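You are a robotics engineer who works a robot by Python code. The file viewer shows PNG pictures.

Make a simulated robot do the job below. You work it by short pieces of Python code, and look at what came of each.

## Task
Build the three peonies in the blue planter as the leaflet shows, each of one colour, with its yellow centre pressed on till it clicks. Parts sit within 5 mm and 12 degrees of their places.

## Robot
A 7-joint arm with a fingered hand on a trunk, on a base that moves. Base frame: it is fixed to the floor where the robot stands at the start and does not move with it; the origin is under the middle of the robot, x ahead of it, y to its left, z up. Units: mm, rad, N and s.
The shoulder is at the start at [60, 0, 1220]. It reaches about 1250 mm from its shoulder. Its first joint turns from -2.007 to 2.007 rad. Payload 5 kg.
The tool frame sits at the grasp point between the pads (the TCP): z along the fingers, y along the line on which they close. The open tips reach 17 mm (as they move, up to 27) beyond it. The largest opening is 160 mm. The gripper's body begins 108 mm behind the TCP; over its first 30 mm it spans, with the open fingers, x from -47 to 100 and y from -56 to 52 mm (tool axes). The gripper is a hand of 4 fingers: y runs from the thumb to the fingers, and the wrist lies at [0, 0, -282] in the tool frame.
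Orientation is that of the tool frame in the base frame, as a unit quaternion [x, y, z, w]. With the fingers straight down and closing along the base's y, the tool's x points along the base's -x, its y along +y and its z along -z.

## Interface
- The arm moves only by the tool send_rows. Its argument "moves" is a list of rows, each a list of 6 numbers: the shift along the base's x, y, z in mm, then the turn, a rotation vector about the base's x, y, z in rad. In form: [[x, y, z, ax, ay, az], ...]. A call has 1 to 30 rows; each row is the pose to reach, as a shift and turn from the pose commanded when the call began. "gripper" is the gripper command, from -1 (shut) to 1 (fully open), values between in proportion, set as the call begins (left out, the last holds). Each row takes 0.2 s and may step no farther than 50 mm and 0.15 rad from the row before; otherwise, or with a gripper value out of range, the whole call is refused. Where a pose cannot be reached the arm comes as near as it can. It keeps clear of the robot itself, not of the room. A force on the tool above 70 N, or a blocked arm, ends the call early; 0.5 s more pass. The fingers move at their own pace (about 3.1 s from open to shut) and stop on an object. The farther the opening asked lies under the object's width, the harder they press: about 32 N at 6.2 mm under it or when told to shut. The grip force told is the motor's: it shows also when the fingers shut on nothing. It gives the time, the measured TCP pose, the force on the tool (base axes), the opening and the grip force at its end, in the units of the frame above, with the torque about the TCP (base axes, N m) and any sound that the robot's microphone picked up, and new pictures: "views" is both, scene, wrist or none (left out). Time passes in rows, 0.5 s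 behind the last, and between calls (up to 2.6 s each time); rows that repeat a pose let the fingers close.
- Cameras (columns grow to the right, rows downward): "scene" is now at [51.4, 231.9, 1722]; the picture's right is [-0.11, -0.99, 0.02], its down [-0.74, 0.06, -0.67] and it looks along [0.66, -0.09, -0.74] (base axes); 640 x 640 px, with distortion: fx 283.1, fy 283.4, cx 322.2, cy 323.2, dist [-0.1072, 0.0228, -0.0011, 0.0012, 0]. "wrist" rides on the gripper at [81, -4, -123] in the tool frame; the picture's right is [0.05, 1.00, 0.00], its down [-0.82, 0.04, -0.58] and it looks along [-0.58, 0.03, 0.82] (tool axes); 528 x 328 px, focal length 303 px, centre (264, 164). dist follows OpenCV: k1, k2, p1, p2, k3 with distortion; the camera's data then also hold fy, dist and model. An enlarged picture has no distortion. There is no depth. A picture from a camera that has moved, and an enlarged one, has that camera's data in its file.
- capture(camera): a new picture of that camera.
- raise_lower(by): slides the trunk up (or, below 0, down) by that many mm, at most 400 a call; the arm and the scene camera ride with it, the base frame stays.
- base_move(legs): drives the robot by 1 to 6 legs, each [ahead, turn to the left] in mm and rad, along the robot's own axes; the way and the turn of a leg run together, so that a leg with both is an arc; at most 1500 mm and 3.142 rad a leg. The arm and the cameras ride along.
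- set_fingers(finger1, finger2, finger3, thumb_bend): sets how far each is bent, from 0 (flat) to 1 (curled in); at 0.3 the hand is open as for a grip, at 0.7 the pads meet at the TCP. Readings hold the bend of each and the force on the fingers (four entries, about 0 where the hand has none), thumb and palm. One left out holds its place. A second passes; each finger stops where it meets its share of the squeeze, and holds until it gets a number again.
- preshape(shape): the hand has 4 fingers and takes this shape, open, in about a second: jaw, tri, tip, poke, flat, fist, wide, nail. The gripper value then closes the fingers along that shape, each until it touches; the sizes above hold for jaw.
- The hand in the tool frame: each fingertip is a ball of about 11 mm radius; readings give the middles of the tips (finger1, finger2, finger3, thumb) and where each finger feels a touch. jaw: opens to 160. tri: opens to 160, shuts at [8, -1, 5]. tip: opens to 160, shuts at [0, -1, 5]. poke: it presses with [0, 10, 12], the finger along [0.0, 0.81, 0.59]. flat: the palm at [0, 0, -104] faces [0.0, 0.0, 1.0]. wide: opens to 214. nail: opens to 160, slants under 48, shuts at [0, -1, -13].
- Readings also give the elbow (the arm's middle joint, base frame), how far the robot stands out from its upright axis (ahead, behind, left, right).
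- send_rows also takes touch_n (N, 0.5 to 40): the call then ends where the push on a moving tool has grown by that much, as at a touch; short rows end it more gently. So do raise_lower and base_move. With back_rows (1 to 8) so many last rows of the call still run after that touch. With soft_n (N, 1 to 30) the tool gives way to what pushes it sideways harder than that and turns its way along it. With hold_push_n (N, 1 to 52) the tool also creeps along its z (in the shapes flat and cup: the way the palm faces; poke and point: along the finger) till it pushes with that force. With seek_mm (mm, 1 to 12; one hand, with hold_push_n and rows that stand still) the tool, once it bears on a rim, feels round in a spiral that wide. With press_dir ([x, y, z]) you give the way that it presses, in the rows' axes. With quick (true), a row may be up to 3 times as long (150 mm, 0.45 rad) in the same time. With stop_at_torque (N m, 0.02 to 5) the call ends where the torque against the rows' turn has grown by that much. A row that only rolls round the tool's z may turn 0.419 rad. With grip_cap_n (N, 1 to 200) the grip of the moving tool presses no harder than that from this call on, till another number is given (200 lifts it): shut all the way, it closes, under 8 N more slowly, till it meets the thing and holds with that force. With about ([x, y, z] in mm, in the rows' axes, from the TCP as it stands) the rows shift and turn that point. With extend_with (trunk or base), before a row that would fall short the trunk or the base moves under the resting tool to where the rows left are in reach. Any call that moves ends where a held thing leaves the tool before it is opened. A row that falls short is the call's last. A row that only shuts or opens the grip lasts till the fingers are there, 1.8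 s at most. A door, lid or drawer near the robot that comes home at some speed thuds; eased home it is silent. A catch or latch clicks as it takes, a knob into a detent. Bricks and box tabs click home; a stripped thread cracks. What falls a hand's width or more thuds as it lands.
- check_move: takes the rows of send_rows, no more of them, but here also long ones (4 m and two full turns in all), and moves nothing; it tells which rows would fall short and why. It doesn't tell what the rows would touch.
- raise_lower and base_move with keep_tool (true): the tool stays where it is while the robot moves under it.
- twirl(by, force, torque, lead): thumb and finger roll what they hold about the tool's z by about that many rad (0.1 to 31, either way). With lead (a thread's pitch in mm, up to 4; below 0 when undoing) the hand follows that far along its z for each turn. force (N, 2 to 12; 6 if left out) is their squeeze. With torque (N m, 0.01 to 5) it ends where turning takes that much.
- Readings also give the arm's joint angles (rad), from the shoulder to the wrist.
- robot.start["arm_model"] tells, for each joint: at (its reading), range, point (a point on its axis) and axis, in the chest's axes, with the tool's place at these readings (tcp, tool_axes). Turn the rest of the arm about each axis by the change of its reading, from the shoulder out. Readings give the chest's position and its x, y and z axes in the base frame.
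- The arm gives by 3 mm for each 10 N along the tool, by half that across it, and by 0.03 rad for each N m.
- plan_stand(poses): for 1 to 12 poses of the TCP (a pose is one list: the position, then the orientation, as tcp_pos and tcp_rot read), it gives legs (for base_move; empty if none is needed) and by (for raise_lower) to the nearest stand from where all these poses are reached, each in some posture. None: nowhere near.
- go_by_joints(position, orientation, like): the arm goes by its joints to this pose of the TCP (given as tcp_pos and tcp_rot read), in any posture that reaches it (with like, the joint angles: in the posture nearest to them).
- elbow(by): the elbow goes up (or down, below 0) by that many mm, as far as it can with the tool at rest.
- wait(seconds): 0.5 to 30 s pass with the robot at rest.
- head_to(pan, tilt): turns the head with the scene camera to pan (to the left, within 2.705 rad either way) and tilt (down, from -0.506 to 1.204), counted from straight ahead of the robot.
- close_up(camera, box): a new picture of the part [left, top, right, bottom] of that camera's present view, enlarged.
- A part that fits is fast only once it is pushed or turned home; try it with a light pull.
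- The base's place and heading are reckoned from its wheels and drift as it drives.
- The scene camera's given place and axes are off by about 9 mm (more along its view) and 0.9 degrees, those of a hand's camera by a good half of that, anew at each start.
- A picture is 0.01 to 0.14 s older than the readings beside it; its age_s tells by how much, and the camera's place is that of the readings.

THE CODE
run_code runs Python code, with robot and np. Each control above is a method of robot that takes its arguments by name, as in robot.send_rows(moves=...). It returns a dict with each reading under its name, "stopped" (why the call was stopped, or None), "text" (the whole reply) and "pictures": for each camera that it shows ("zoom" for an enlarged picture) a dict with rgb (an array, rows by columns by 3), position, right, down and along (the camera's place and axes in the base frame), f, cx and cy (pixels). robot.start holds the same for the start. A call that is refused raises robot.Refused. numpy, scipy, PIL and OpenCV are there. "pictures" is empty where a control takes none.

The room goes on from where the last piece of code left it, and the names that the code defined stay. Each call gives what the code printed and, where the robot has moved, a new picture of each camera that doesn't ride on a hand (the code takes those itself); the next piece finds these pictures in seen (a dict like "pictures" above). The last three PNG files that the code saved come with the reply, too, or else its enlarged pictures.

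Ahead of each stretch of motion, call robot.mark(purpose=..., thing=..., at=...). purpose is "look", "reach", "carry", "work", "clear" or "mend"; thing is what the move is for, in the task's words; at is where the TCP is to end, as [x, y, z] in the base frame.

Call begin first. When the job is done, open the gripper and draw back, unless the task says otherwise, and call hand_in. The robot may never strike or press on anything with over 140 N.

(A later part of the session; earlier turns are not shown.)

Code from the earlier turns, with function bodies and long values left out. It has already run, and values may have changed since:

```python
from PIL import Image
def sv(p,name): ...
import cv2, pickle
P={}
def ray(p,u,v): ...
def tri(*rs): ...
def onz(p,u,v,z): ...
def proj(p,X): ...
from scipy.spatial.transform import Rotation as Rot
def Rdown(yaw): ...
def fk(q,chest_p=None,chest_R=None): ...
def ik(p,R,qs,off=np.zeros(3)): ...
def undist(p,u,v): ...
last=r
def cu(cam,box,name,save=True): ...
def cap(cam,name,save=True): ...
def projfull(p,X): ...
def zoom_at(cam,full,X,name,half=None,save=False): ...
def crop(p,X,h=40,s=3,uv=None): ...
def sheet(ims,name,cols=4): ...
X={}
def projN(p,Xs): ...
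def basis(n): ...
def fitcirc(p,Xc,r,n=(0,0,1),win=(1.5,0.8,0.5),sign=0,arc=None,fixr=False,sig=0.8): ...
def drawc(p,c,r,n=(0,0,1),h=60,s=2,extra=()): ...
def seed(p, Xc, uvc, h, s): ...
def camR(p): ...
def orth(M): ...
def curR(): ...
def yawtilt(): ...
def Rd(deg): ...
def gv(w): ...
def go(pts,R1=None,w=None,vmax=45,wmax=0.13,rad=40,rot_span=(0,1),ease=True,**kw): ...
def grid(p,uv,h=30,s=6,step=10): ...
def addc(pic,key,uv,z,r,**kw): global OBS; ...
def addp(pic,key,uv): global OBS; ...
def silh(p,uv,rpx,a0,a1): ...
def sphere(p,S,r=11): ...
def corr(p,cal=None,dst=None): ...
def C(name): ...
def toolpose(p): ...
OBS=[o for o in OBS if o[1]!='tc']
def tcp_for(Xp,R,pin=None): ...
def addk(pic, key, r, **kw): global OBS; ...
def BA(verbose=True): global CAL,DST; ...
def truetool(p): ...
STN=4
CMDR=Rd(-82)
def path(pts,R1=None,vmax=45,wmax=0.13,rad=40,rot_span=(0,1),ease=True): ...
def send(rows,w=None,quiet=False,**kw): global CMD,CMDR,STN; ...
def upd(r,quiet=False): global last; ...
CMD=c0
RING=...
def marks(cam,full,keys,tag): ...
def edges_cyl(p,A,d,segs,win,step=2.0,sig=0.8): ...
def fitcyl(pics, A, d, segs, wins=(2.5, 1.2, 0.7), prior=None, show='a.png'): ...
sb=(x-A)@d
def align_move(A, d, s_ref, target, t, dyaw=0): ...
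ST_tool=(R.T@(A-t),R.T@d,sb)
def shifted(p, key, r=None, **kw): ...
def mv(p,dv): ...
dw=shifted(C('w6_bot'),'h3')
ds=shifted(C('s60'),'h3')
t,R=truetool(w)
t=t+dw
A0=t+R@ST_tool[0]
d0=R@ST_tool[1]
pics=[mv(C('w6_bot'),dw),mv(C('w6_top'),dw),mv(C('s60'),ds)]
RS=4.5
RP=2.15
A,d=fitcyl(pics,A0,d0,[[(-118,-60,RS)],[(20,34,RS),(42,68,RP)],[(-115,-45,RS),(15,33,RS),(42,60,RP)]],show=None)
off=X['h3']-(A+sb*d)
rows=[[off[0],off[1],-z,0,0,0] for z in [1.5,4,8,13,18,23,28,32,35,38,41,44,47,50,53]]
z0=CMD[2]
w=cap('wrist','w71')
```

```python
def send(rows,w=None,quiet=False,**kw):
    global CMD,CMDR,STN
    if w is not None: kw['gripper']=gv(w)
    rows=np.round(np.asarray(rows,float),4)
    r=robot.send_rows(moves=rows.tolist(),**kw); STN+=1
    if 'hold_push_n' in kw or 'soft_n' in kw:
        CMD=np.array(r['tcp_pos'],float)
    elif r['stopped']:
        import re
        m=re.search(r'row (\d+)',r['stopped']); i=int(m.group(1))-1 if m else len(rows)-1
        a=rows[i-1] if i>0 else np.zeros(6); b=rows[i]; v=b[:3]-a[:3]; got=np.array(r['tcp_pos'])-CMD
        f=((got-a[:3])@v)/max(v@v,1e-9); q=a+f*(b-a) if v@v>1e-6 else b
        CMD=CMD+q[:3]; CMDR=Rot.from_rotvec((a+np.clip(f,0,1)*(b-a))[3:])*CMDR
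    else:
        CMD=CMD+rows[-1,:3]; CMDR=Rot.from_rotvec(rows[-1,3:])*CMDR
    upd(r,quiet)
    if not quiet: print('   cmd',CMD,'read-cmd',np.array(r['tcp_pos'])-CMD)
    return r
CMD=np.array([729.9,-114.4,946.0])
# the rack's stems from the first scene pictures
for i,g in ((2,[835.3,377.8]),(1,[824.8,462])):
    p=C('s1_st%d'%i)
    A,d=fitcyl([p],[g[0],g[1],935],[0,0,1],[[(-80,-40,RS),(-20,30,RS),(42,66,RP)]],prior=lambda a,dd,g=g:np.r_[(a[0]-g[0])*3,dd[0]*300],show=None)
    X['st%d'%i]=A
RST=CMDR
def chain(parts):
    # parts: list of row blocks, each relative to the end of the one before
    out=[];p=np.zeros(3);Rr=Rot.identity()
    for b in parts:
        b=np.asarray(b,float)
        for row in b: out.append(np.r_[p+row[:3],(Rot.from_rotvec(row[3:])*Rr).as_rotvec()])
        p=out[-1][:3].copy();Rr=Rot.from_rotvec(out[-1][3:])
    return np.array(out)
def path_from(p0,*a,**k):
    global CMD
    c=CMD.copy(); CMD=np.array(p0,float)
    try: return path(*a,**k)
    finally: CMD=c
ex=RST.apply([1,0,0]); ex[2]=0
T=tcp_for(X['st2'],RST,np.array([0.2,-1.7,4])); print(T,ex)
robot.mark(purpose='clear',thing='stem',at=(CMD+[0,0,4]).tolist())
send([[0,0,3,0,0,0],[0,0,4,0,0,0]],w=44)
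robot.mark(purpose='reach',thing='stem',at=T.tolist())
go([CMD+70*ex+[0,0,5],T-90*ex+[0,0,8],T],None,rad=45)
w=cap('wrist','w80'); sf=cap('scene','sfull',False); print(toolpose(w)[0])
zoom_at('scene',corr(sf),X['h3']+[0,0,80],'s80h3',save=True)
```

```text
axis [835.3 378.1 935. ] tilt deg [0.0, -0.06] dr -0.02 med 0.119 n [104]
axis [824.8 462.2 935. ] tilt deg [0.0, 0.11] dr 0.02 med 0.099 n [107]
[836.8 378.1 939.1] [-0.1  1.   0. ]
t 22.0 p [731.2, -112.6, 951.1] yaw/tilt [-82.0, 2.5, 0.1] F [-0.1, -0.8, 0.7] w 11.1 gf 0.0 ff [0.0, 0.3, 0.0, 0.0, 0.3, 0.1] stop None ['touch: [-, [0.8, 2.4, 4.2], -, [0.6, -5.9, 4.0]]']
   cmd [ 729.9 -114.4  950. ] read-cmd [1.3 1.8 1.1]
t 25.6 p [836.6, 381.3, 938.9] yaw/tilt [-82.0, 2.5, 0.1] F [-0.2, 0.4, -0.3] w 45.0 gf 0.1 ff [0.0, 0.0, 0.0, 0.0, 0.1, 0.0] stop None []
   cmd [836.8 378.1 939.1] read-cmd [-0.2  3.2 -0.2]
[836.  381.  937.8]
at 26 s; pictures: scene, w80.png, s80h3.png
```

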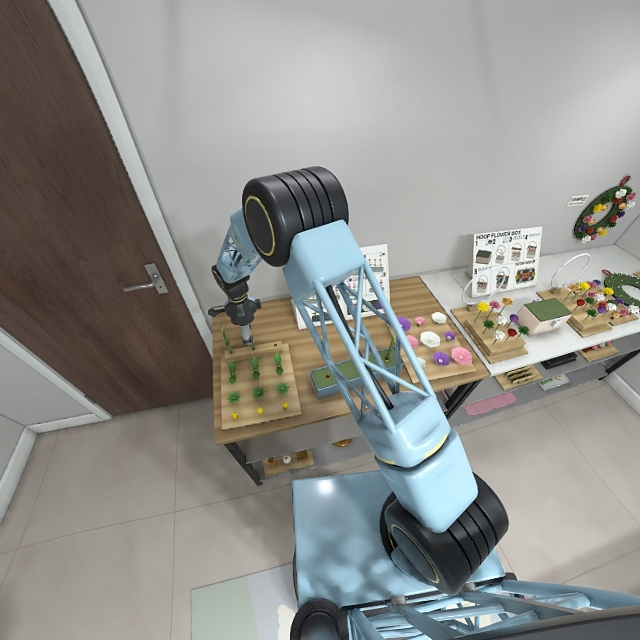

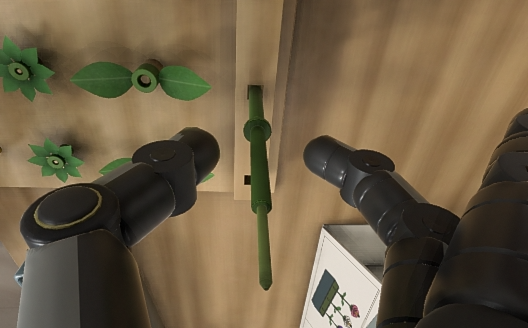

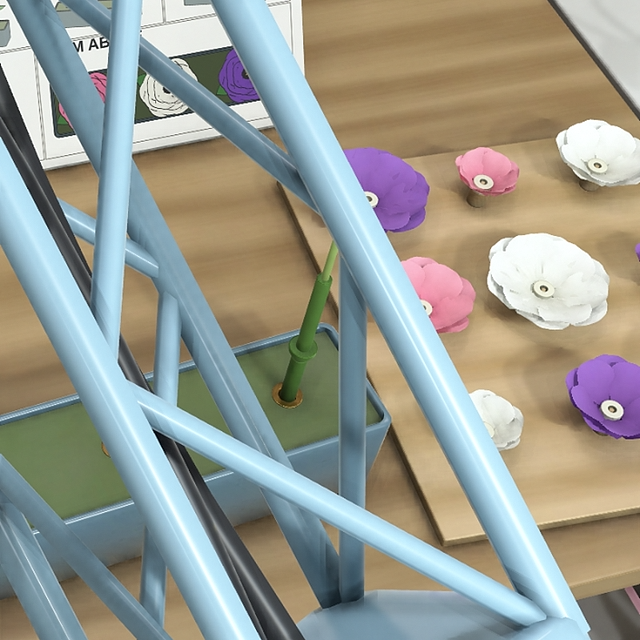

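```python
ims=marks('wrist',w,['lf2','cx2','cx3'],'w8')+marks('scene',sf,['lf1','lf2','lf3','cx1','cx2','cx3'],'s8')
BA(['lf2','cx2','lf3'])
def stem_in_rack(i,w,sf,tag,loc=None):
    W=corr(w); S=corr(sf); g=X['st%d'%i]
    a=zoom_at('wrist',W,g+[0,0,-55],tag+'a'); b=zoom_at('wrist',W,g+[0,0,45],tag+'b',half=88)
    pics=[corr(a),corr(b),C('s1_st%d'%i)]
    A,d=fitcyl(pics,g,[0,0,1],[[(-80,-42,RS)],[(10,30,RS),(42,66,RP)],[(-80,-40,RS),(-20,30,RS),(42,66,RP)]],show='a.png')
    t,R=truetool(w); print('tool',t,'stem in tool',R.T@(A-t)); return A,d,t,R
A,d,t,R=stem_in_rack(2,w,sf,'w8s')
```

```text
w8_lf2 lf2 shift [-0.4  0.9] r 5.14 e 0.026
w8_cx2 cx2 shift [0.4 1.2] r 2.75 e 0.017
w8_cx3 cx3 shift [0.2 1.4] r 2.76 e 0.03
s8_lf1 lf1 shift [-0.   0.4] r 5.18 e 0.088
s8_lf2 lf2 shift [0.  0.2] r 5.19 e 0.121
s8_lf3 lf3 shift [0.1 0.3] r 5.2 e 0.104
s8_cx1 cx1 shift [-0.   0.2] r 2.92 e 0.083
s8_cx2 cx2 shift [0.1 0.3] r 2.92 e 0.075
s8_cx3 cx3 shift [-0.1  0.3] r 2.93 e 0.07
cost 10.3 rms 0.11 worst [(('w2_tip3', 'sh3'), 0.42), (('w3_col3', 'col3'), 0.29), (('s1_st3', 'col3'), 0.26)]
wrist [ 0.4 -2.5 -6.5] [0.02, 0.16, -0.09] sd [0.7 0.7 1.7] [0.07, 0.08, 0.09] scene [1.2 0.1 8.9] [-0.22, 0.44, -0.22]
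stations {'s10': ([0.0, -0.0, 0.0], 0.0001), 'w10': ([0.1, -0.4, 0.3], 0.0005)}
cx2 [656.1 355.8 827.9] [0.8 1.1 1.5]
lf2 [750.4 367.8 834.8] [0.8 1.  1.5]
lf3 [761.  283.3 834.6] [0.7 0.9 1.5]
axis [835.  378.5 935. ] tilt deg [-0.07, -0.09] dr 0.01 med 0.098 n [24, 44, 100]
tool [836.1 380.5 938.1] stem in tool [-1.9 -1.5  3.1]
at 26 s; pictures: a.png
```

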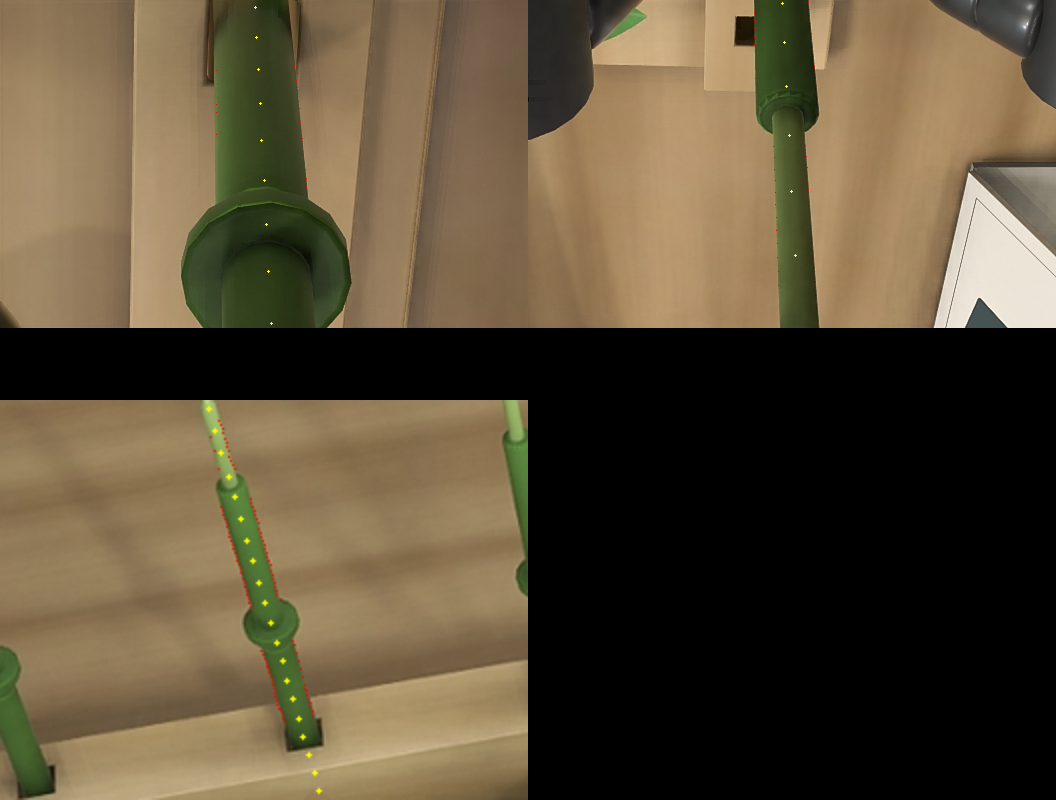

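```python
CMD=t.copy()
def grasp(dtool,R,thing,cap=18,n=7,wcmd=0):
    dd=R@np.array(dtool,float)
    robot.mark(purpose='reach',thing=thing,at=(CMD+dd).tolist())
    send([list(dd)+[0,0,0]]*n,w=wcmd,grip_cap_n=cap)
def lift_carry(zs,pts,R1=None,**k):
    r1=np.array([[0,0,z,0,0,0] for z in zs],float)
    vm=k.pop('vmax',45); rad=k.pop('rad',40); span=k.pop('rot_span',(0.05,0.9))
    r2=path_from(CMD+r1[-1,:3],pts,R1,vmax=vm,rad=rad,rot_span=span)
    r2=r2[1:] if np.linalg.norm(r2[1,:3])<35 and np.linalg.norm(r2[1,3:])<.14 else r2
    rows=chain([r1,r2]); assert len(rows)<=30,len(rows)
    return send(rows,**k)
s_=R.T@(A-t)
grasp([s_[0]-0.2,s_[1]+1.7,0],R,'stem')
if last['gripper_force']>14:
    T=tcp_for(X['h2']+[0,0,123+7],RST,np.array([0.2,-1.7,4]))
    robot.mark(purpose='carry',thing='stem',at=T.tolist())
    lift_carry((5,15,30,46),[[CMD[0],CMD[1],1035],[T[0],T[1],1035],T],rad=[40,25])
    w=cap('wrist','w90'); sf=cap('scene','sfull',False); print(toolpose(w)[0])
```

```text
t 27.6 p [837.3, 379.3, 939.3] yaw/tilt [-82.0, 2.5, 0.1] F [-0.6, 0.0, 0.5] w 9.2 gf 0.0 ff [0.1, 0.5, 0.0, 0.1, 0.5, 0.1] stop None ['mean force: [-0.04, 0.15, -0.16]', 'touch: [-, [1.2, 4.3, 6.1], -, [1.5, -5.6, 4.3]]']
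   cmd [836.6 378.5 938.2] read-cmd [0.7 0.8 1.1]
at 28 s; pictures: scene
```

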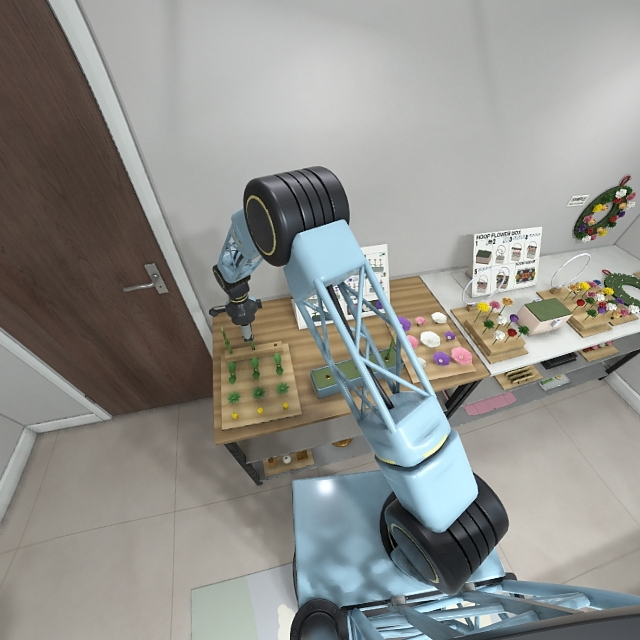

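```python
def squeezed(minf):
    for k in range(3):
        if last['gripper_force']>minf: return True
        upd(robot.wait(seconds=0.5))
    return last['gripper_force']>minf
if squeezed(14):
    T=tcp_for(X['h2']+[0,0,123+7],RST,np.array([0.2,-1.7,4]))
    robot.mark(purpose='carry',thing='stem',at=T.tolist())
    lift_carry((5,15,30,46),[[CMD[0],CMD[1],1035],[T[0],T[1],1035],T],rad=[40,25])
    w=cap('wrist','w90'); sf=cap('scene','sfull',False); print(toolpose(w)[0])
    def held_stem(hk,tag):
        W=corr(w); a=corr(zoom_at('wrist',W,X[hk]+[0,0,15],tag+'_bot')); b=corr(cu('wrist',[175,170,351,295],tag+'_top',False)); s=corr(zoom_at('scene',corr(sf),X[hk]+[0,0,80],tag+'_s'))
        dw=shifted(a,hk); ds=shifted(s,hk)
        t,R=truetool(w); t=t+dw
        A0=t+R@ST_tool[0]; d0=R@ST_tool[1]; print('pred',A0+sb*d0-X[hk],np.degrees(d0[:2]))
        A,d=fitcyl([mv(a,dw),mv(b,dw),mv(s,ds)],A0,d0,[[(-118,-60,RS)],[(20,34,RS),(42,68,RP)],[(-115,-45,RS),(15,33,RS),(42,60,RP)]],show='a.png')
        print('foot-hole',A+sb*d-X[hk],'tool-cmd',t-CMD); return A,d,t,R
    A,d,t,R=held_stem('h2','w9')
```

```text
t 28.1 p [837.3, 379.3, 939.2] yaw/tilt [-82.0, 2.5, 0.1] F [0.0, 0.1, 0.7] w 7.9 gf 16.1 ff [0.1, 11.3, 0.0, 0.0, 11.2, 0.0] stop None ['mean force: [0.27, -0.2, 0.13]', 'touch: [-, [1.8, 3.3, 5.1], -, [1.5, -6.1, 4.5]]']
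t 31.8 p [702.9, -0.4, 1001.3] yaw/tilt [-82.0, 2.5, 0.3] F [-0.8, 0.5, -0.7] w 5.7 gf 11.5 ff [0.1, 9.1, 0.0, 0.1, 9.2, 0.0] stop None ['touch: [-, [2.0, 2.8, 5.3], -, [1.8, -6.5, 4.2]]']
   cmd [ 702.2   -0.5 1000.8] read-cmd [0.7 0.1 0.5]
[ 702.7   -1.5 1000.2]
   h2 shift [ 1.4 -1.4] r 9.46 e 0.028
   h2 shift [0.4 0.3] r 9.42 e 0.081
pred [-0.5  0.8  6.2] [-0.1 -0.1]
axis [700.2   0.9 996.1] tilt deg [1.91, 0.0] dr 0.03 med 0.101 n [41, 40, 73]
foot-hole [-4.5  1.5  6.3] tool-cmd [-0.9  0.4 -0.6]
at 32 s; pictures: scene, w90.png, a.png
```

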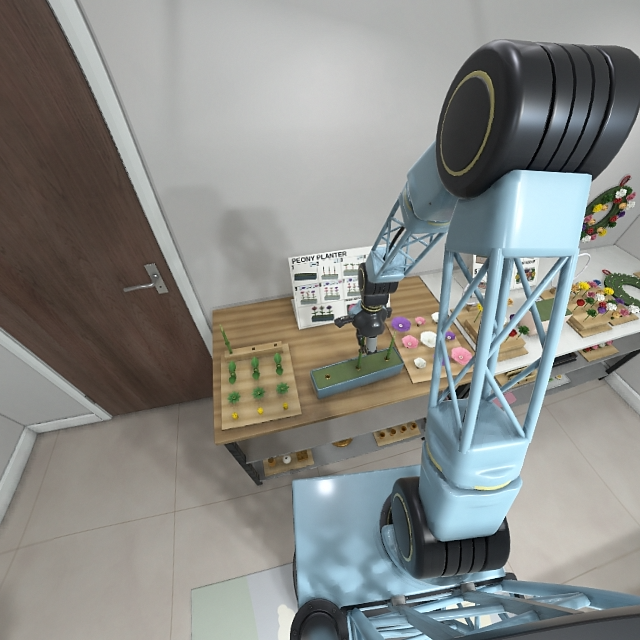

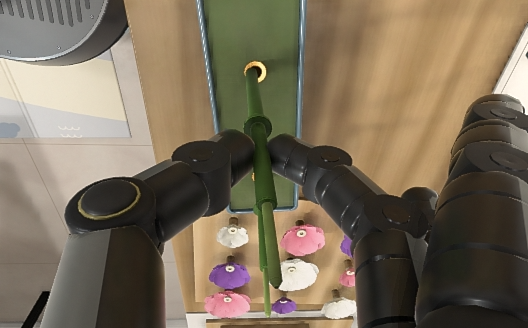

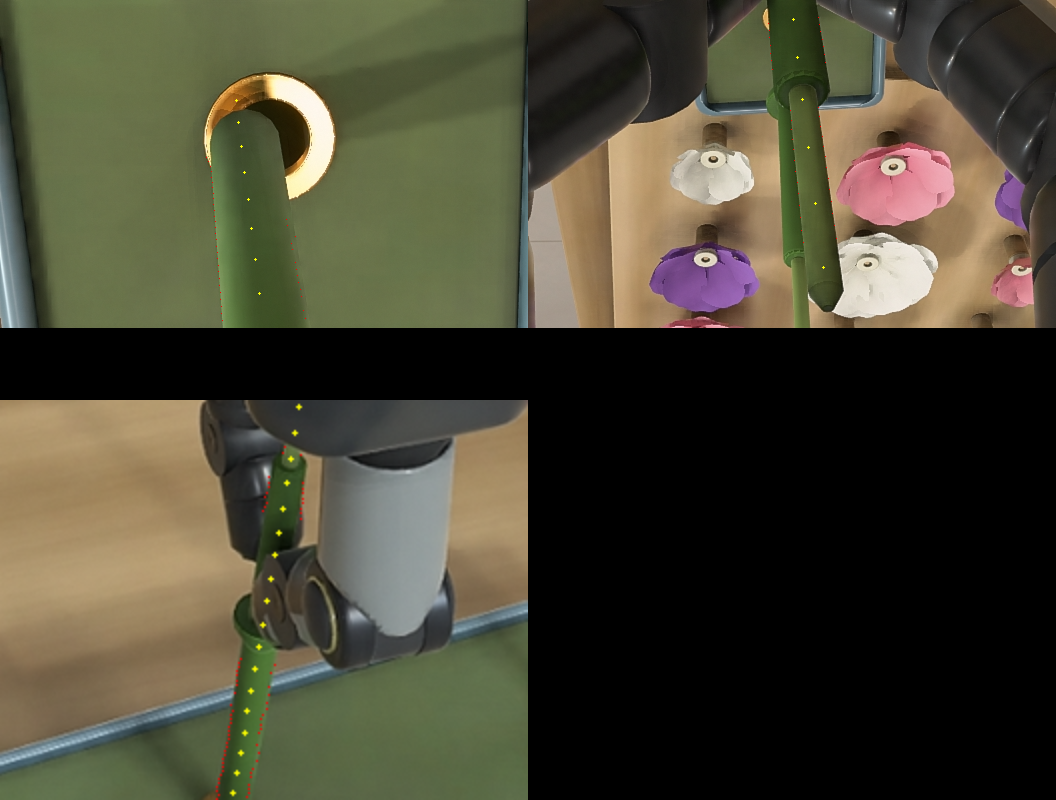

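```python
def insert_stem(hk,A,d,t):
    dp,Rr=align_move(A,d,sb,X[hk]+[0,0,4],t); rv=Rr.as_rotvec()
    rows=[np.r_[dp*.5,rv*.5],np.r_[dp,rv]]+[np.r_[dp+[0,0,-z],rv] for z in [2,5,9,14,19,24,29,34,39,43,46,48.5,51,53]]
    robot.mark(purpose='carry',thing='stem',at=(CMD+dp+[0,0,-49]).tolist())
    z0=CMD[2]+dp[2]-4
    send(rows,touch_n=6); print('depth',z0-CMD[2])
insert_stem('h2',A,d,t)
w=cap('wrist','w100')
```

```text
t 35.5 p [703.7, -0.6, 948.0] yaw/tilt [-82.1, 4.2, 0.1] F [0.1, -0.4, 4.5] w 5.8 gf 18.4 ff [0.1, 11.9, 0.1, 0.0, 11.9, 0.0] stop None ['touch: [-, [2.0, 4.2, 5.9], -, [1.4, -5.2, 3.9]]']
   cmd [702.5  -2.  945.7] read-cmd [1.2 1.4 2.3]
depth 49.000009729994304
at 36 s; pictures: scene, w100.png
```

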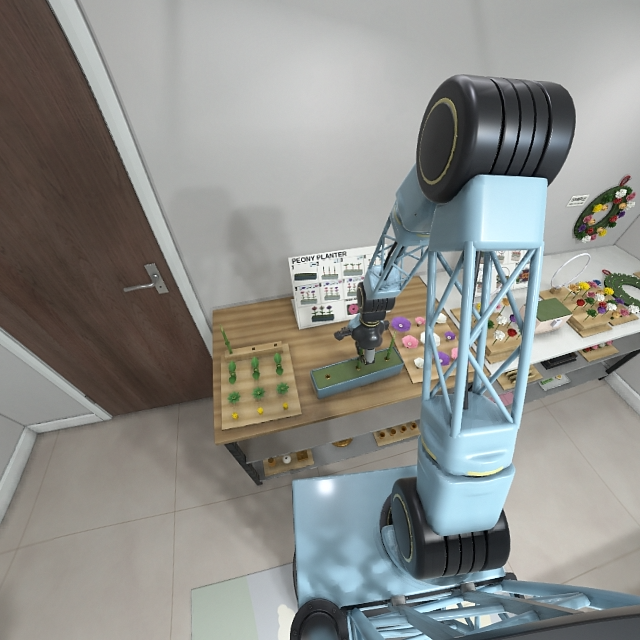

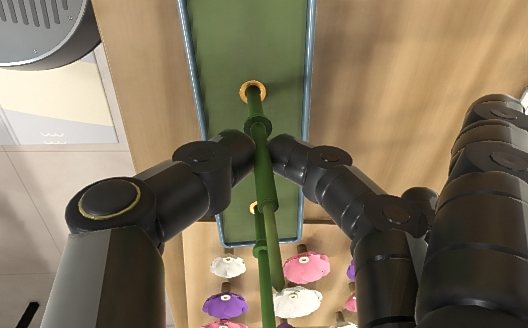

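```python
RST=CMDR
robot.mark(purpose='clear',thing='stem',at=CMD.tolist())
send([[0]*6],w=32)
T=tcp_for(X['st1'],RST,np.array([0.2,-1.7,4]))+[0.7,0,0]
assert last['gripper_width']>20
robot.mark(purpose='reach',thing='stem',at=T.tolist())
go([CMD+70*ex+[0,0,5],T-100*ex+[0,0,8],T],None,rad=45)
w=cap('wrist','w110'); sf=cap('scene','sfull',False); print(toolpose(w)[0])
ims=marks('wrist',w,['lf1','cx1','cx2'],'w11')
BA(['lf1','cx1'])
A,d,t,R=stem_in_rack(1,w,sf,'w11s')
```

```text
t 37.7 p [703.8, -0.6, 948.4] yaw/tilt [-82.0, 4.2, -0.1] F [-0.1, 0.3, -1.0] w 33.5 gf 0.0 ff [0.0, 0.1, 0.1, 0.0, 0.0, 0.0] stop None ['mean force: [0.15, 0.17, 0.28]']
   cmd [702.5  -2.  945.7] read-cmd [1.3 1.4 2.7]
t 41.3 p [829.3, 461.8, 939.2] yaw/tilt [-82.1, 4.4, 0.3] F [-0.4, 0.5, -0.3] w 33.5 gf 0.1 ff [0.0, 0.0, 0.0, 0.0, 0.0, 0.1] stop None []
   cmd [826.9 462.2 939.1] read-cmd [ 2.4 -0.4  0.1]
[829.1 460.8 938.2]
w11_lf1 lf1 shift [ 0.5 -0.1] r 5.14 e 0.021
w11_cx1 cx1 shift [0.7 0.2] r 2.77 e 0.022
w11_cx2 cx2 shift [0.8 0.3] r 2.75 e 0.025
cost 10.8 rms 0.11 worst [(('w2_tip3', 'sh3'), 0.42), (('w3_col3', 'col3'), 0.29), (('s1_st3', 'col3'), 0.27)]
wrist [ 0.4 -2.5 -6.7] [0.01, 0.15, -0.07] sd [0.6 0.7 1.6] [0.07, 0.07, 0.08] scene [0.7 0.  8.8] [-0.21, 0.46, -0.21]
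stations {'w15': ([-0.2, 0.0, 0.2], 0.0004)}
cx1 [645.8 440.2 828. ] [0.8 1.  1.5]
lf1 [740.  452.  834.9] [0.8 1.  1.5]
axis [824.5 462.7 935. ] tilt deg [-0.11, -0.33] dr -0.02 med 0.096 n [23, 44, 106]
tool [828.8 460.8 938.4] stem in tool [ 2.4 -4.3  3.1]
at 41 s; pictures: scene, w110.png, a.png
```

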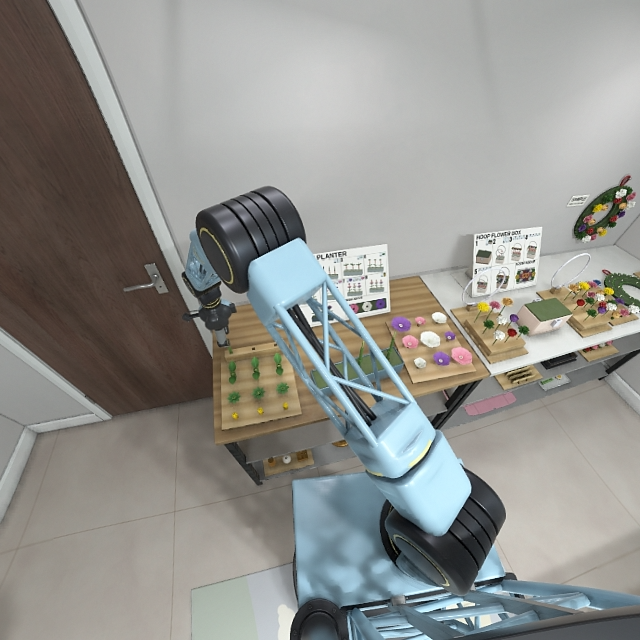

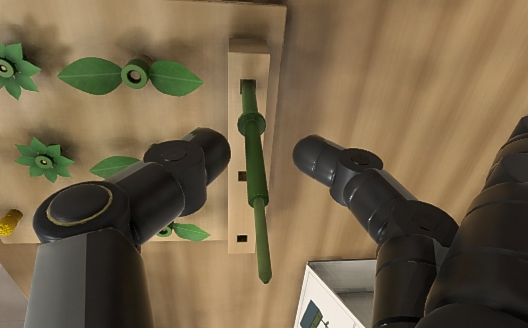

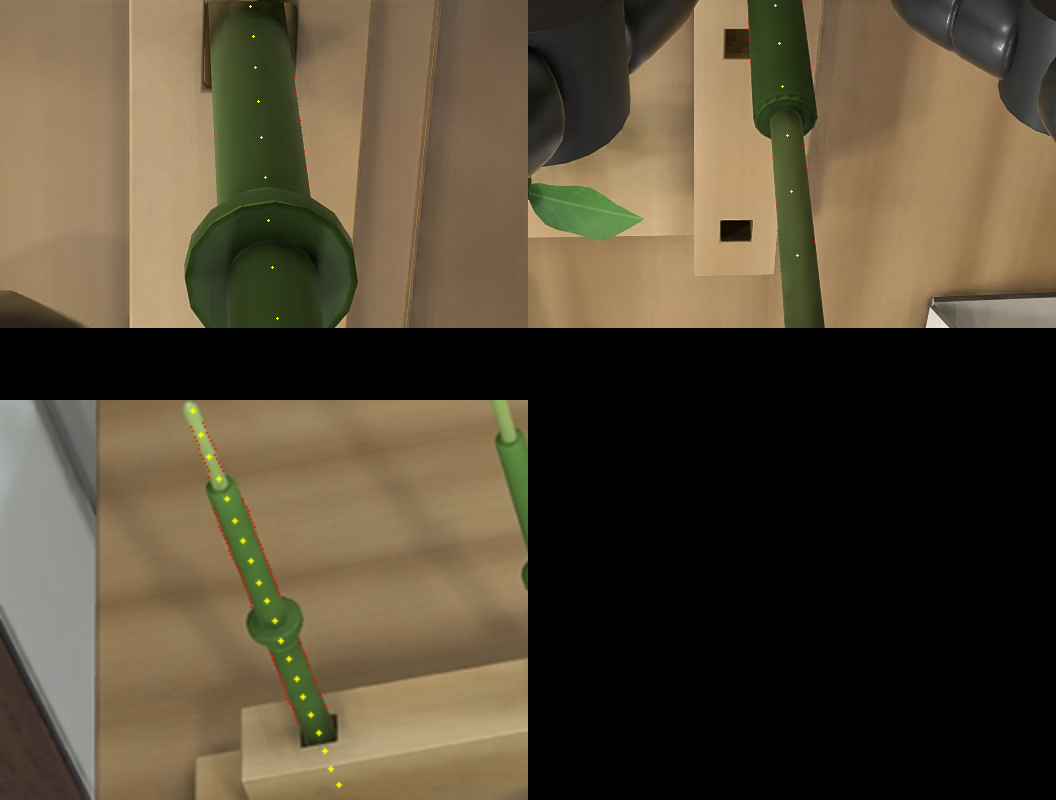

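```python
CMD=t.copy(); s_=R.T@(A-t)
grasp([s_[0]-0.4,s_[1]+1.7,0],R,'stem',n=8)
if squeezed(14):
    ST_tool=(np.array([0.4,-1.7,4]),R.T@np.array([0,0,1.]),sb)
    T=tcp_for(X['h1']+[0,0,123+8],RST,np.array([0.4,-1.7,4]))
    robot.mark(purpose='carry',thing='stem',at=T.tolist())
    lift_carry((5,15,30,46),[[CMD[0],CMD[1],1035],[T[0],T[1],1035],T],rad=[40,25])
    w=cap('wrist','w120'); sf=cap('scene','sfull',False); print(toolpose(w)[0])
    A,d,t,R=held_stem('h1','w12')
```

```text
t 43.4 p [826.0, 464.6, 939.6] yaw/tilt [-82.1, 4.4, 0.3] F [-0.2, -0.4, -0.4] w 7.4 gf 18.0 ff [0.0, 14.5, 0.0, 0.1, 14.5, 0.0] stop None ['mean force: [0.09, 0.18, -0.1]', 'touch: [-, [0.8, 3.7, 5.1], -, [1.2, -6.1, 4.0]]']
   cmd [826.  462.5 938.2] read-cmd [0.  2.1 1.4]
t 47.1 p [675.9, 111.2, 1002.3] yaw/tilt [-82.1, 4.4, 0.4] F [-0.2, 0.9, -1.1] w 6.5 gf 17.6 ff [0.1, 14.6, 0.0, 0.0, 14.7, 0.0] stop None ['touch: [-, [1.5, 5.1, 5.1], -, [1.4, -5.1, 3.9]]']
   cmd [ 676.3  111.3 1001.9] read-cmd [-0.4 -0.1  0.4]
[ 675.2  111.2 1002.5]
   h1 shift [-0.3 -0.4] r 9.47 e 0.02
   h1 shift [0.  0.3] r 9.33 e 0.072
pred [-0.9  0.4  8.4] [ 0.1 -0. ]
axis [674.7 112.3 998.4] tilt deg [0.53, 0.07] dr 0.38 med 0.081 n [57, 32, 63]
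foot-hole [-1.3  0.7  8.4] tool-cmd [-0.8  0.3  0.6]
at 47 s; pictures: scene, w120.png, a.png
```

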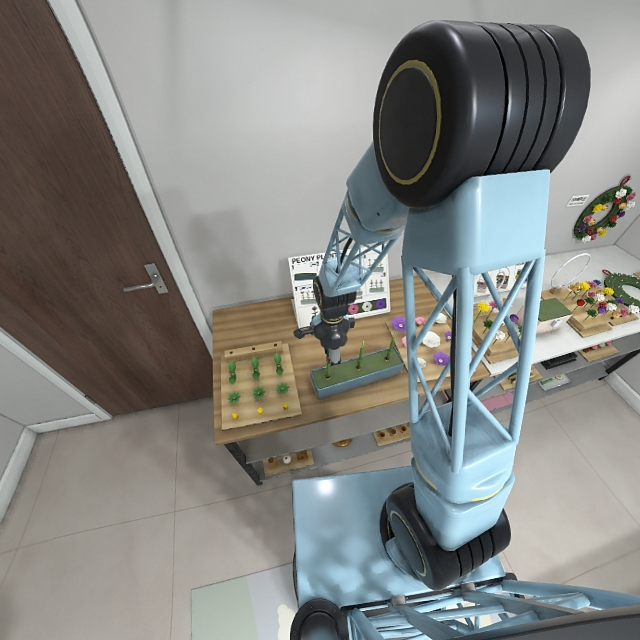

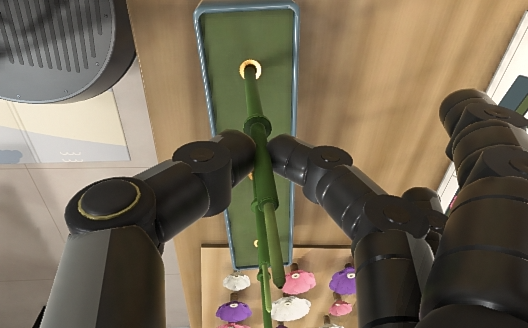

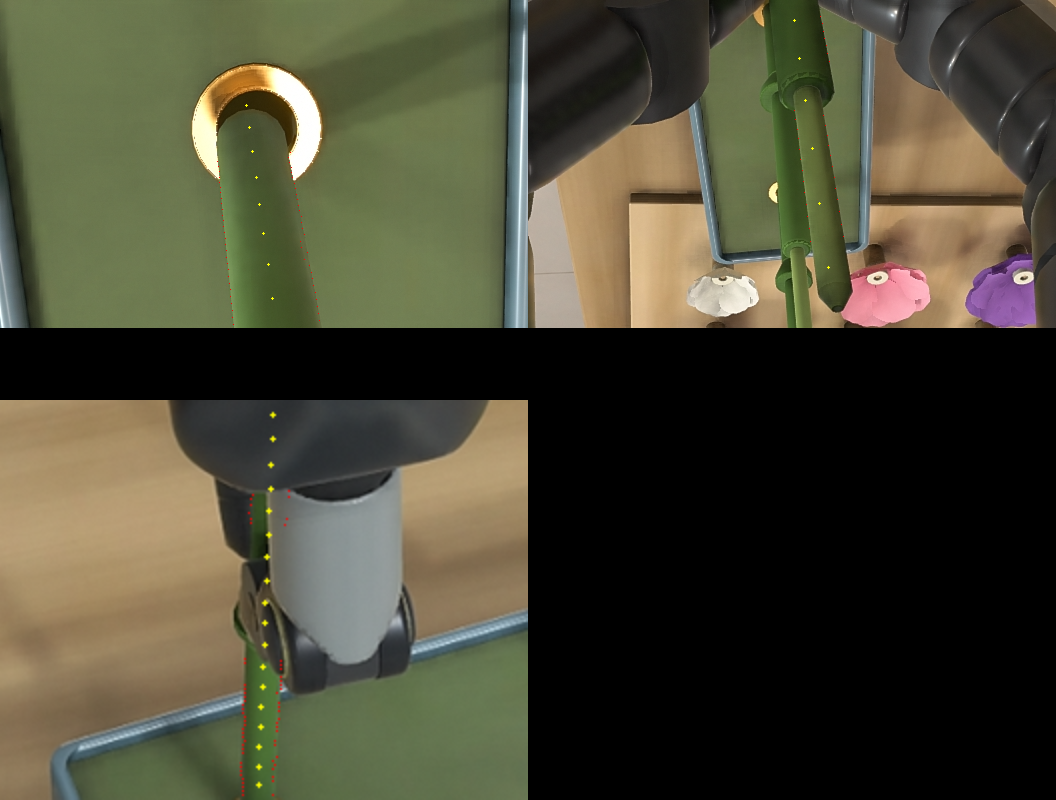

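```python
insert_stem('h1',A,d,t)
w=cap('wrist','w130')
```

```text
t 51.0 p [673.6, 111.9, 948.4] yaw/tilt [-82.1, 4.9, 0.2] F [0.4, -0.3, 2.7] w 6.6 gf 18.6 ff [0.1, 16.0, 0.0, 0.0, 15.8, 0.0] stop stopped in row 16: the force on the tool changed by as much as was asked; the commanded pose now lies on the row's line, as far along as the tool got ['touch: [-, [3.1, 3.4, 5.3], -, [2.0, -5.0, 3.6]]', "stopped in row 16: the force on the tool changed by as much as was asked; the commanded pose now lies on the row's line, as far along as the tool got"]
   cmd [676.4 110.5 948.4] read-cmd [-2.8  1.4  0. ]
depth 45.1099984209759
at 51 s; pictures: scene, w130.png
```

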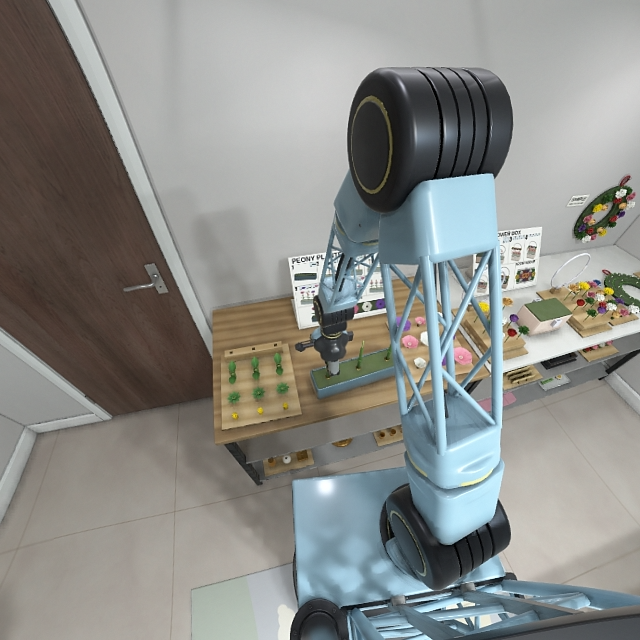

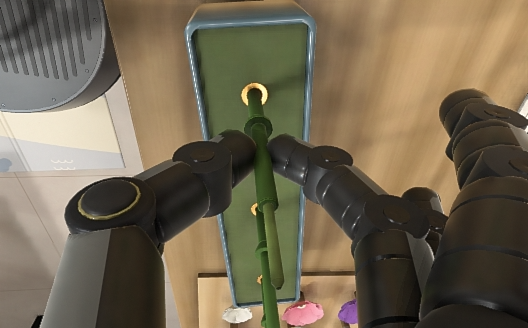

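```python
P['w3']['cam']='wrist';P['w3']['st']=0
# leaflet plane from its corners in the first scene picture (zoom a.png of the first look)
pa={'position':np.array([51.4,231.9,1722.]),'right':P['s3']['right'],'down':P['s3']['down'],'along':P['s3']['along'],'f':1617.6,'cx':216.2,'cy':629.3,'cam':'scene','st':0}
pa=corr(pa)
cs_=[ray(pa,*uv)[1] for uv in [(46,159),(579,98),(588,474),(97,554)]]
hx=np.cross(np.cross(cs_[0],cs_[1]),np.cross(cs_[3],cs_[2]));hx/=np.linalg.norm(hx); hx*=-np.sign(hx[1])
hy=np.cross(np.cross(cs_[0],cs_[3]),np.cross(cs_[1],cs_[2]));hy/=np.linalg.norm(hy); hy*=np.sign(hy[2])
print(hx.round(3).tolist(),hy.round(3).tolist(),hx@hy)
hx[2]=0;hx/=np.linalg.norm(hx);hy-=hx*(hx@hy);hy/=np.linalg.norm(hy)
O=onz(pa,97,554,797); print(O)
def rect(p,x0,x1,y0,y1,s):
    xs=np.arange(x0,x1,1/s);ys=np.arange(y1,y0,-1/s)
    G=O+xs[None,:,None]*hx+ys[:,None,None]*hy; uv=projN(p,G).astype(np.float32)
    return cv2.remap(p['rgb'],uv[...,0],uv[...,1],cv2.INTER_CUBIC)
a=rect(corr(P['w3']),205,415,10,95,5.5); b=rect(C('w1_leaflet'),205,415,10,95,5.5)
sheet([a,b],'a.png',1)
p=C('s8_lf2');im,(u0,v0)=crop(p,X['lf2'],90,5);im=im.copy();th=np.linspace(0,6.28,40)
for dz,rr in ((0,10),(-18,10)):
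    for q in projN(p,X['lf2']+np.c_[rr*np.cos(th),rr*np.sin(th),dz+0*th]): cv2.circle(im,(int((q[0]-u0+.5)*5),int((q[1]-v0+.5)*5)),1,(255,0,0),-1)
Image.fromarray(im).save('b.png')
```

```text
[0.148, -0.989, 0.0] [0.491, 0.074, 0.868] -0.00041635130247829716
[957.7 198.  797. ]
at 51 s; pictures: a.png, b.png
```

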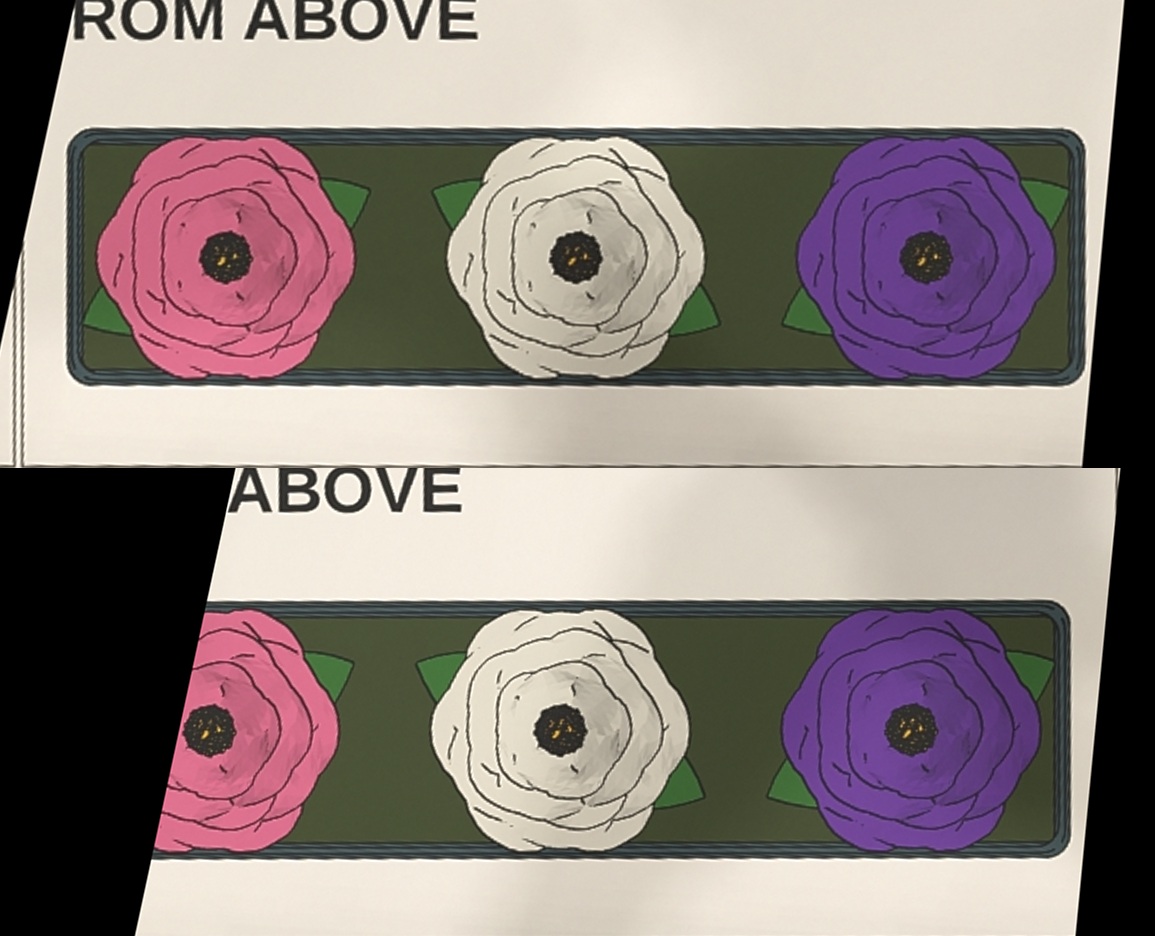

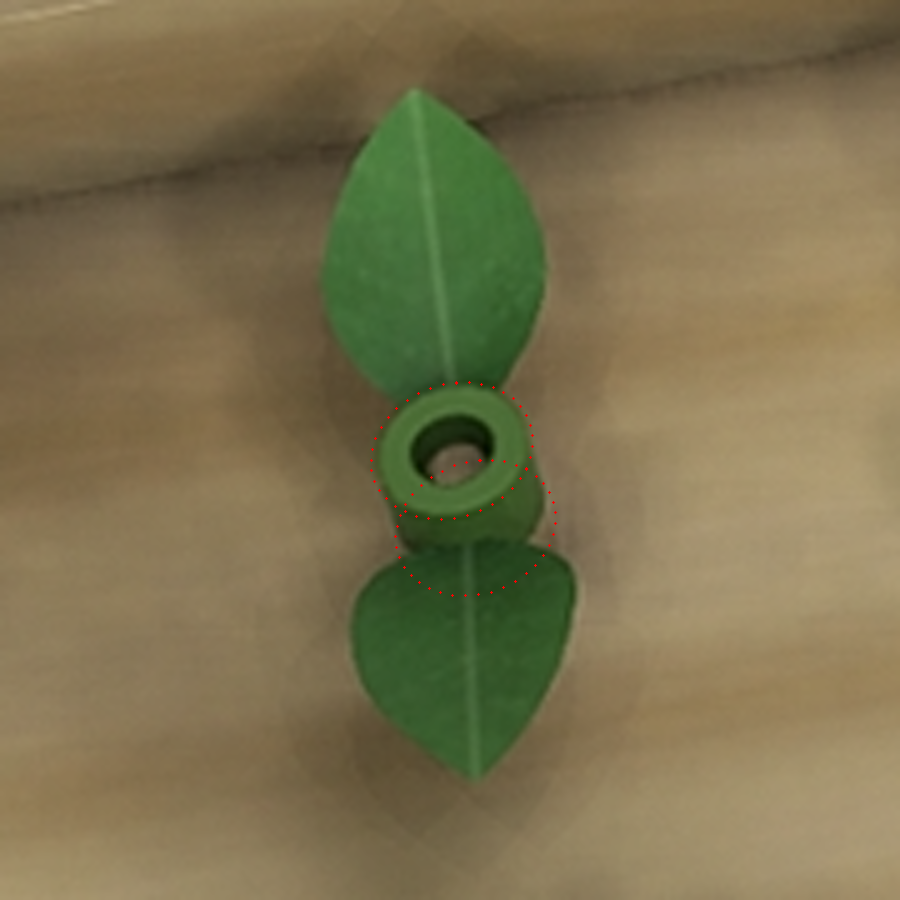

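```python
a=onz(p,u0+415/5,v0+88/5,835); b=onz(p,u0+476/5,v0+781/5,835); print(a,b,(a+b)/2,X['lf2'],np.degrees(np.arctan2(*(a-b)[1::-1])))
dv=X['lf1']-X['lf3']; TRAYL=np.degrees(np.arctan2(dv[1],dv[0]))-90
dv=X['h3']-X['h1']; PL=np.degrees(np.arctan2(dv[1],dv[0])); print(TRAYL,PL)
def Rt(yaw,tilt=0): return Rd(yaw)*Rot.from_euler('x',-np.radians(tilt))
print((Rt(-82,4.9)*CMDR.inv()).as_rotvec()*57.3)
PINCH=np.array([0.4,-1.5,4.6])
robot.mark(purpose='clear',thing='stem',at=CMD.tolist())
send([[0]*6],w=38)
Rg=Rt(TRAYL,3.0)
T=tcp_for(X['lf3']+[0,0,-6],Rg,PINCH)
robot.mark(purpose='reach',thing='leaves',at=T.tolist())
go([CMD+90*ex+[0,0,5],T+[0,0,90],T],Rg,rad=[50,50],vmax=35,rot_span=(0.2,0.8))
w=cap('wrist','w140'); sf=cap('scene','sfull',False); print(toolpose(w)[0])
zoom_at('scene',corr(sf),X['h2']+[0,0,80],'s140',save=True)
```

```text
[806.  375.1 835. ] [702.5 362.3 835. ] [754.3 368.7 835. ] [750.6 367.9 834.9] 7.058434477572909
7.130816989751139 -76.97396229480464
[0.2 0.2 0. ]
t 52.9 p [673.8, 112.3, 948.3] yaw/tilt [-82.1, 4.9, 0.2] F [0.0, 0.7, -0.8] w 37.3 gf 0.0 ff [0.1, 0.1, 0.0, 0.0, 0.0, 0.1] stop None ['mean force: [-0.15, -0.02, 0.92]']
   cmd [676.4 110.5 948.4] read-cmd [-2.6  1.8 -0.1]
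t 57.8 p [759.8, 286.6, 832.5] yaw/tilt [6.9, -0.5, 2.6] F [0.5, 0.9, -0.6] w 37.3 gf 0.1 ff [0.0, 0.1, 0.0, 0.1, 0.0, 0.0] stop None []
   cmd [761.4 284.7 833.4] read-cmd [-1.6  1.9 -0.9]
[758.9 287.3 831.5]
at 58 s; pictures: scene, w140.png, s140.png
```

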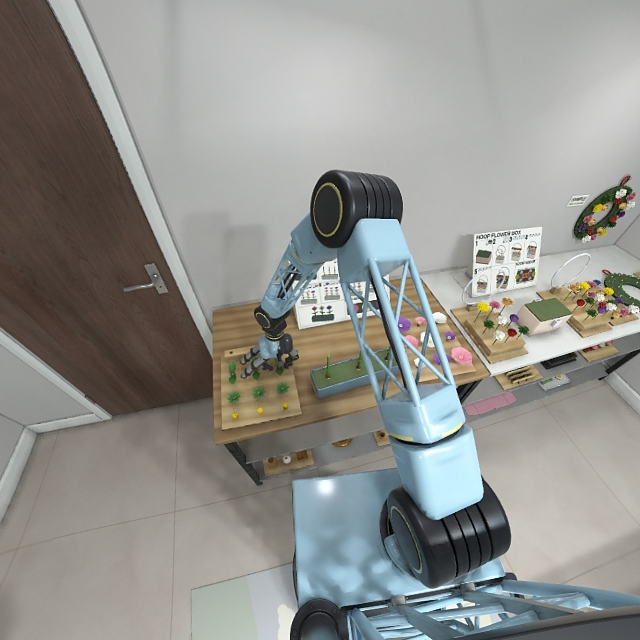

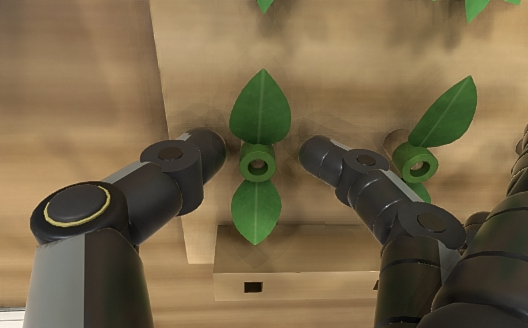

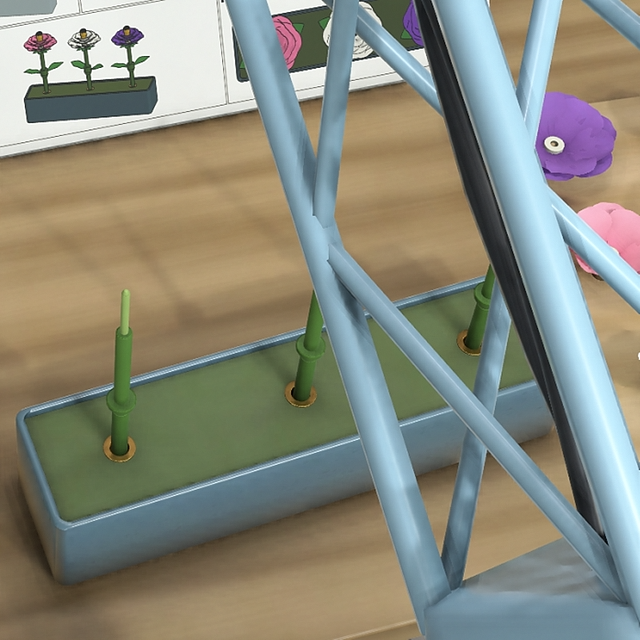

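```python
def addk2(pic,key,r,pre,**kw):
    # as addk, but with a first guess given as a pixel
    global OBS
    p=corr(P[pic]); c,r_,e=fitcirc(p,onz(p,*pre,X[key][2]),r,**kw)
    OBS=[o for o in OBS if not(o[0]==pic and o[1]==key)]; OBS.append((pic,key,*proj(p,c))); print(pic,key,'shift',(c-X[key])[:2],'r',round(r_,2),'e',round(e,3))
    d=np.linalg.norm(c-p['position']); h=int(max(20,2.2*r_*p['f']/d))
    return cv2.resize(drawc(p,c,r_,h=h,s=max(1,240//(2*h)+1)),(240,240))
ims=marks('wrist',w,['lf3','lf2'],'w14')
sheet(ims+[P['w14_lf3']['rgb'],P['w14_lf2']['rgb']],'a.png',2)
BA(['lf3','lf2'])
t,R=truetool(w); print('tool',t,'hub top in tool',R.T@(X['lf3']-t))
p=C('w14_lf3'); print(fitcirc(p,X['lf3'],9.3,win=(.8,.5),sign=-1)); print(fitcirc(p,X['lf3'],5.15,win=(.8,.5),sign=1))
```

```text
w14_lf3 lf3 shift [0.7 2. ] r 5.1 e 0.027
w14_lf2 lf2 shift [0.7 1.5] r 5.15 e 0.03
cost 12.5 rms 0.11 worst [(('w2_tip3', 'sh3'), 0.43), (('w3_col3', 'col3'), 0.29), (('s1_st3', 'col3'), 0.28)]
wrist [ 0.3 -2.6 -8.6] [0.0, 0.16, -0.02] sd [0.5 0.7 1.2] [0.07, 0.07, 0.07] scene [-1.1 -0.4  6.4] [-0.21, 0.51, -0.19]
stations {'w20': ([-0.2, -0.4, 0.1], 0.0002)}
lf2 [750.3 369.1 836. ] [0.5 0.6 1.3]
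lf3 [760.8 284.6 835.9] [0.5 0.5 1.3]
tool [758.7 286.8 831.6] hub top in tool [-1.8 -2.2 -4.3]
(array([760.7, 284.6, 835.9]), np.float64(9.541823773534363), np.float64(0.10065858534781036))
(array([760.8, 284.7, 835.9]), np.float64(5.124375774169806), np.float64(0.028593569973693))
at 58 s; pictures: a.png
```

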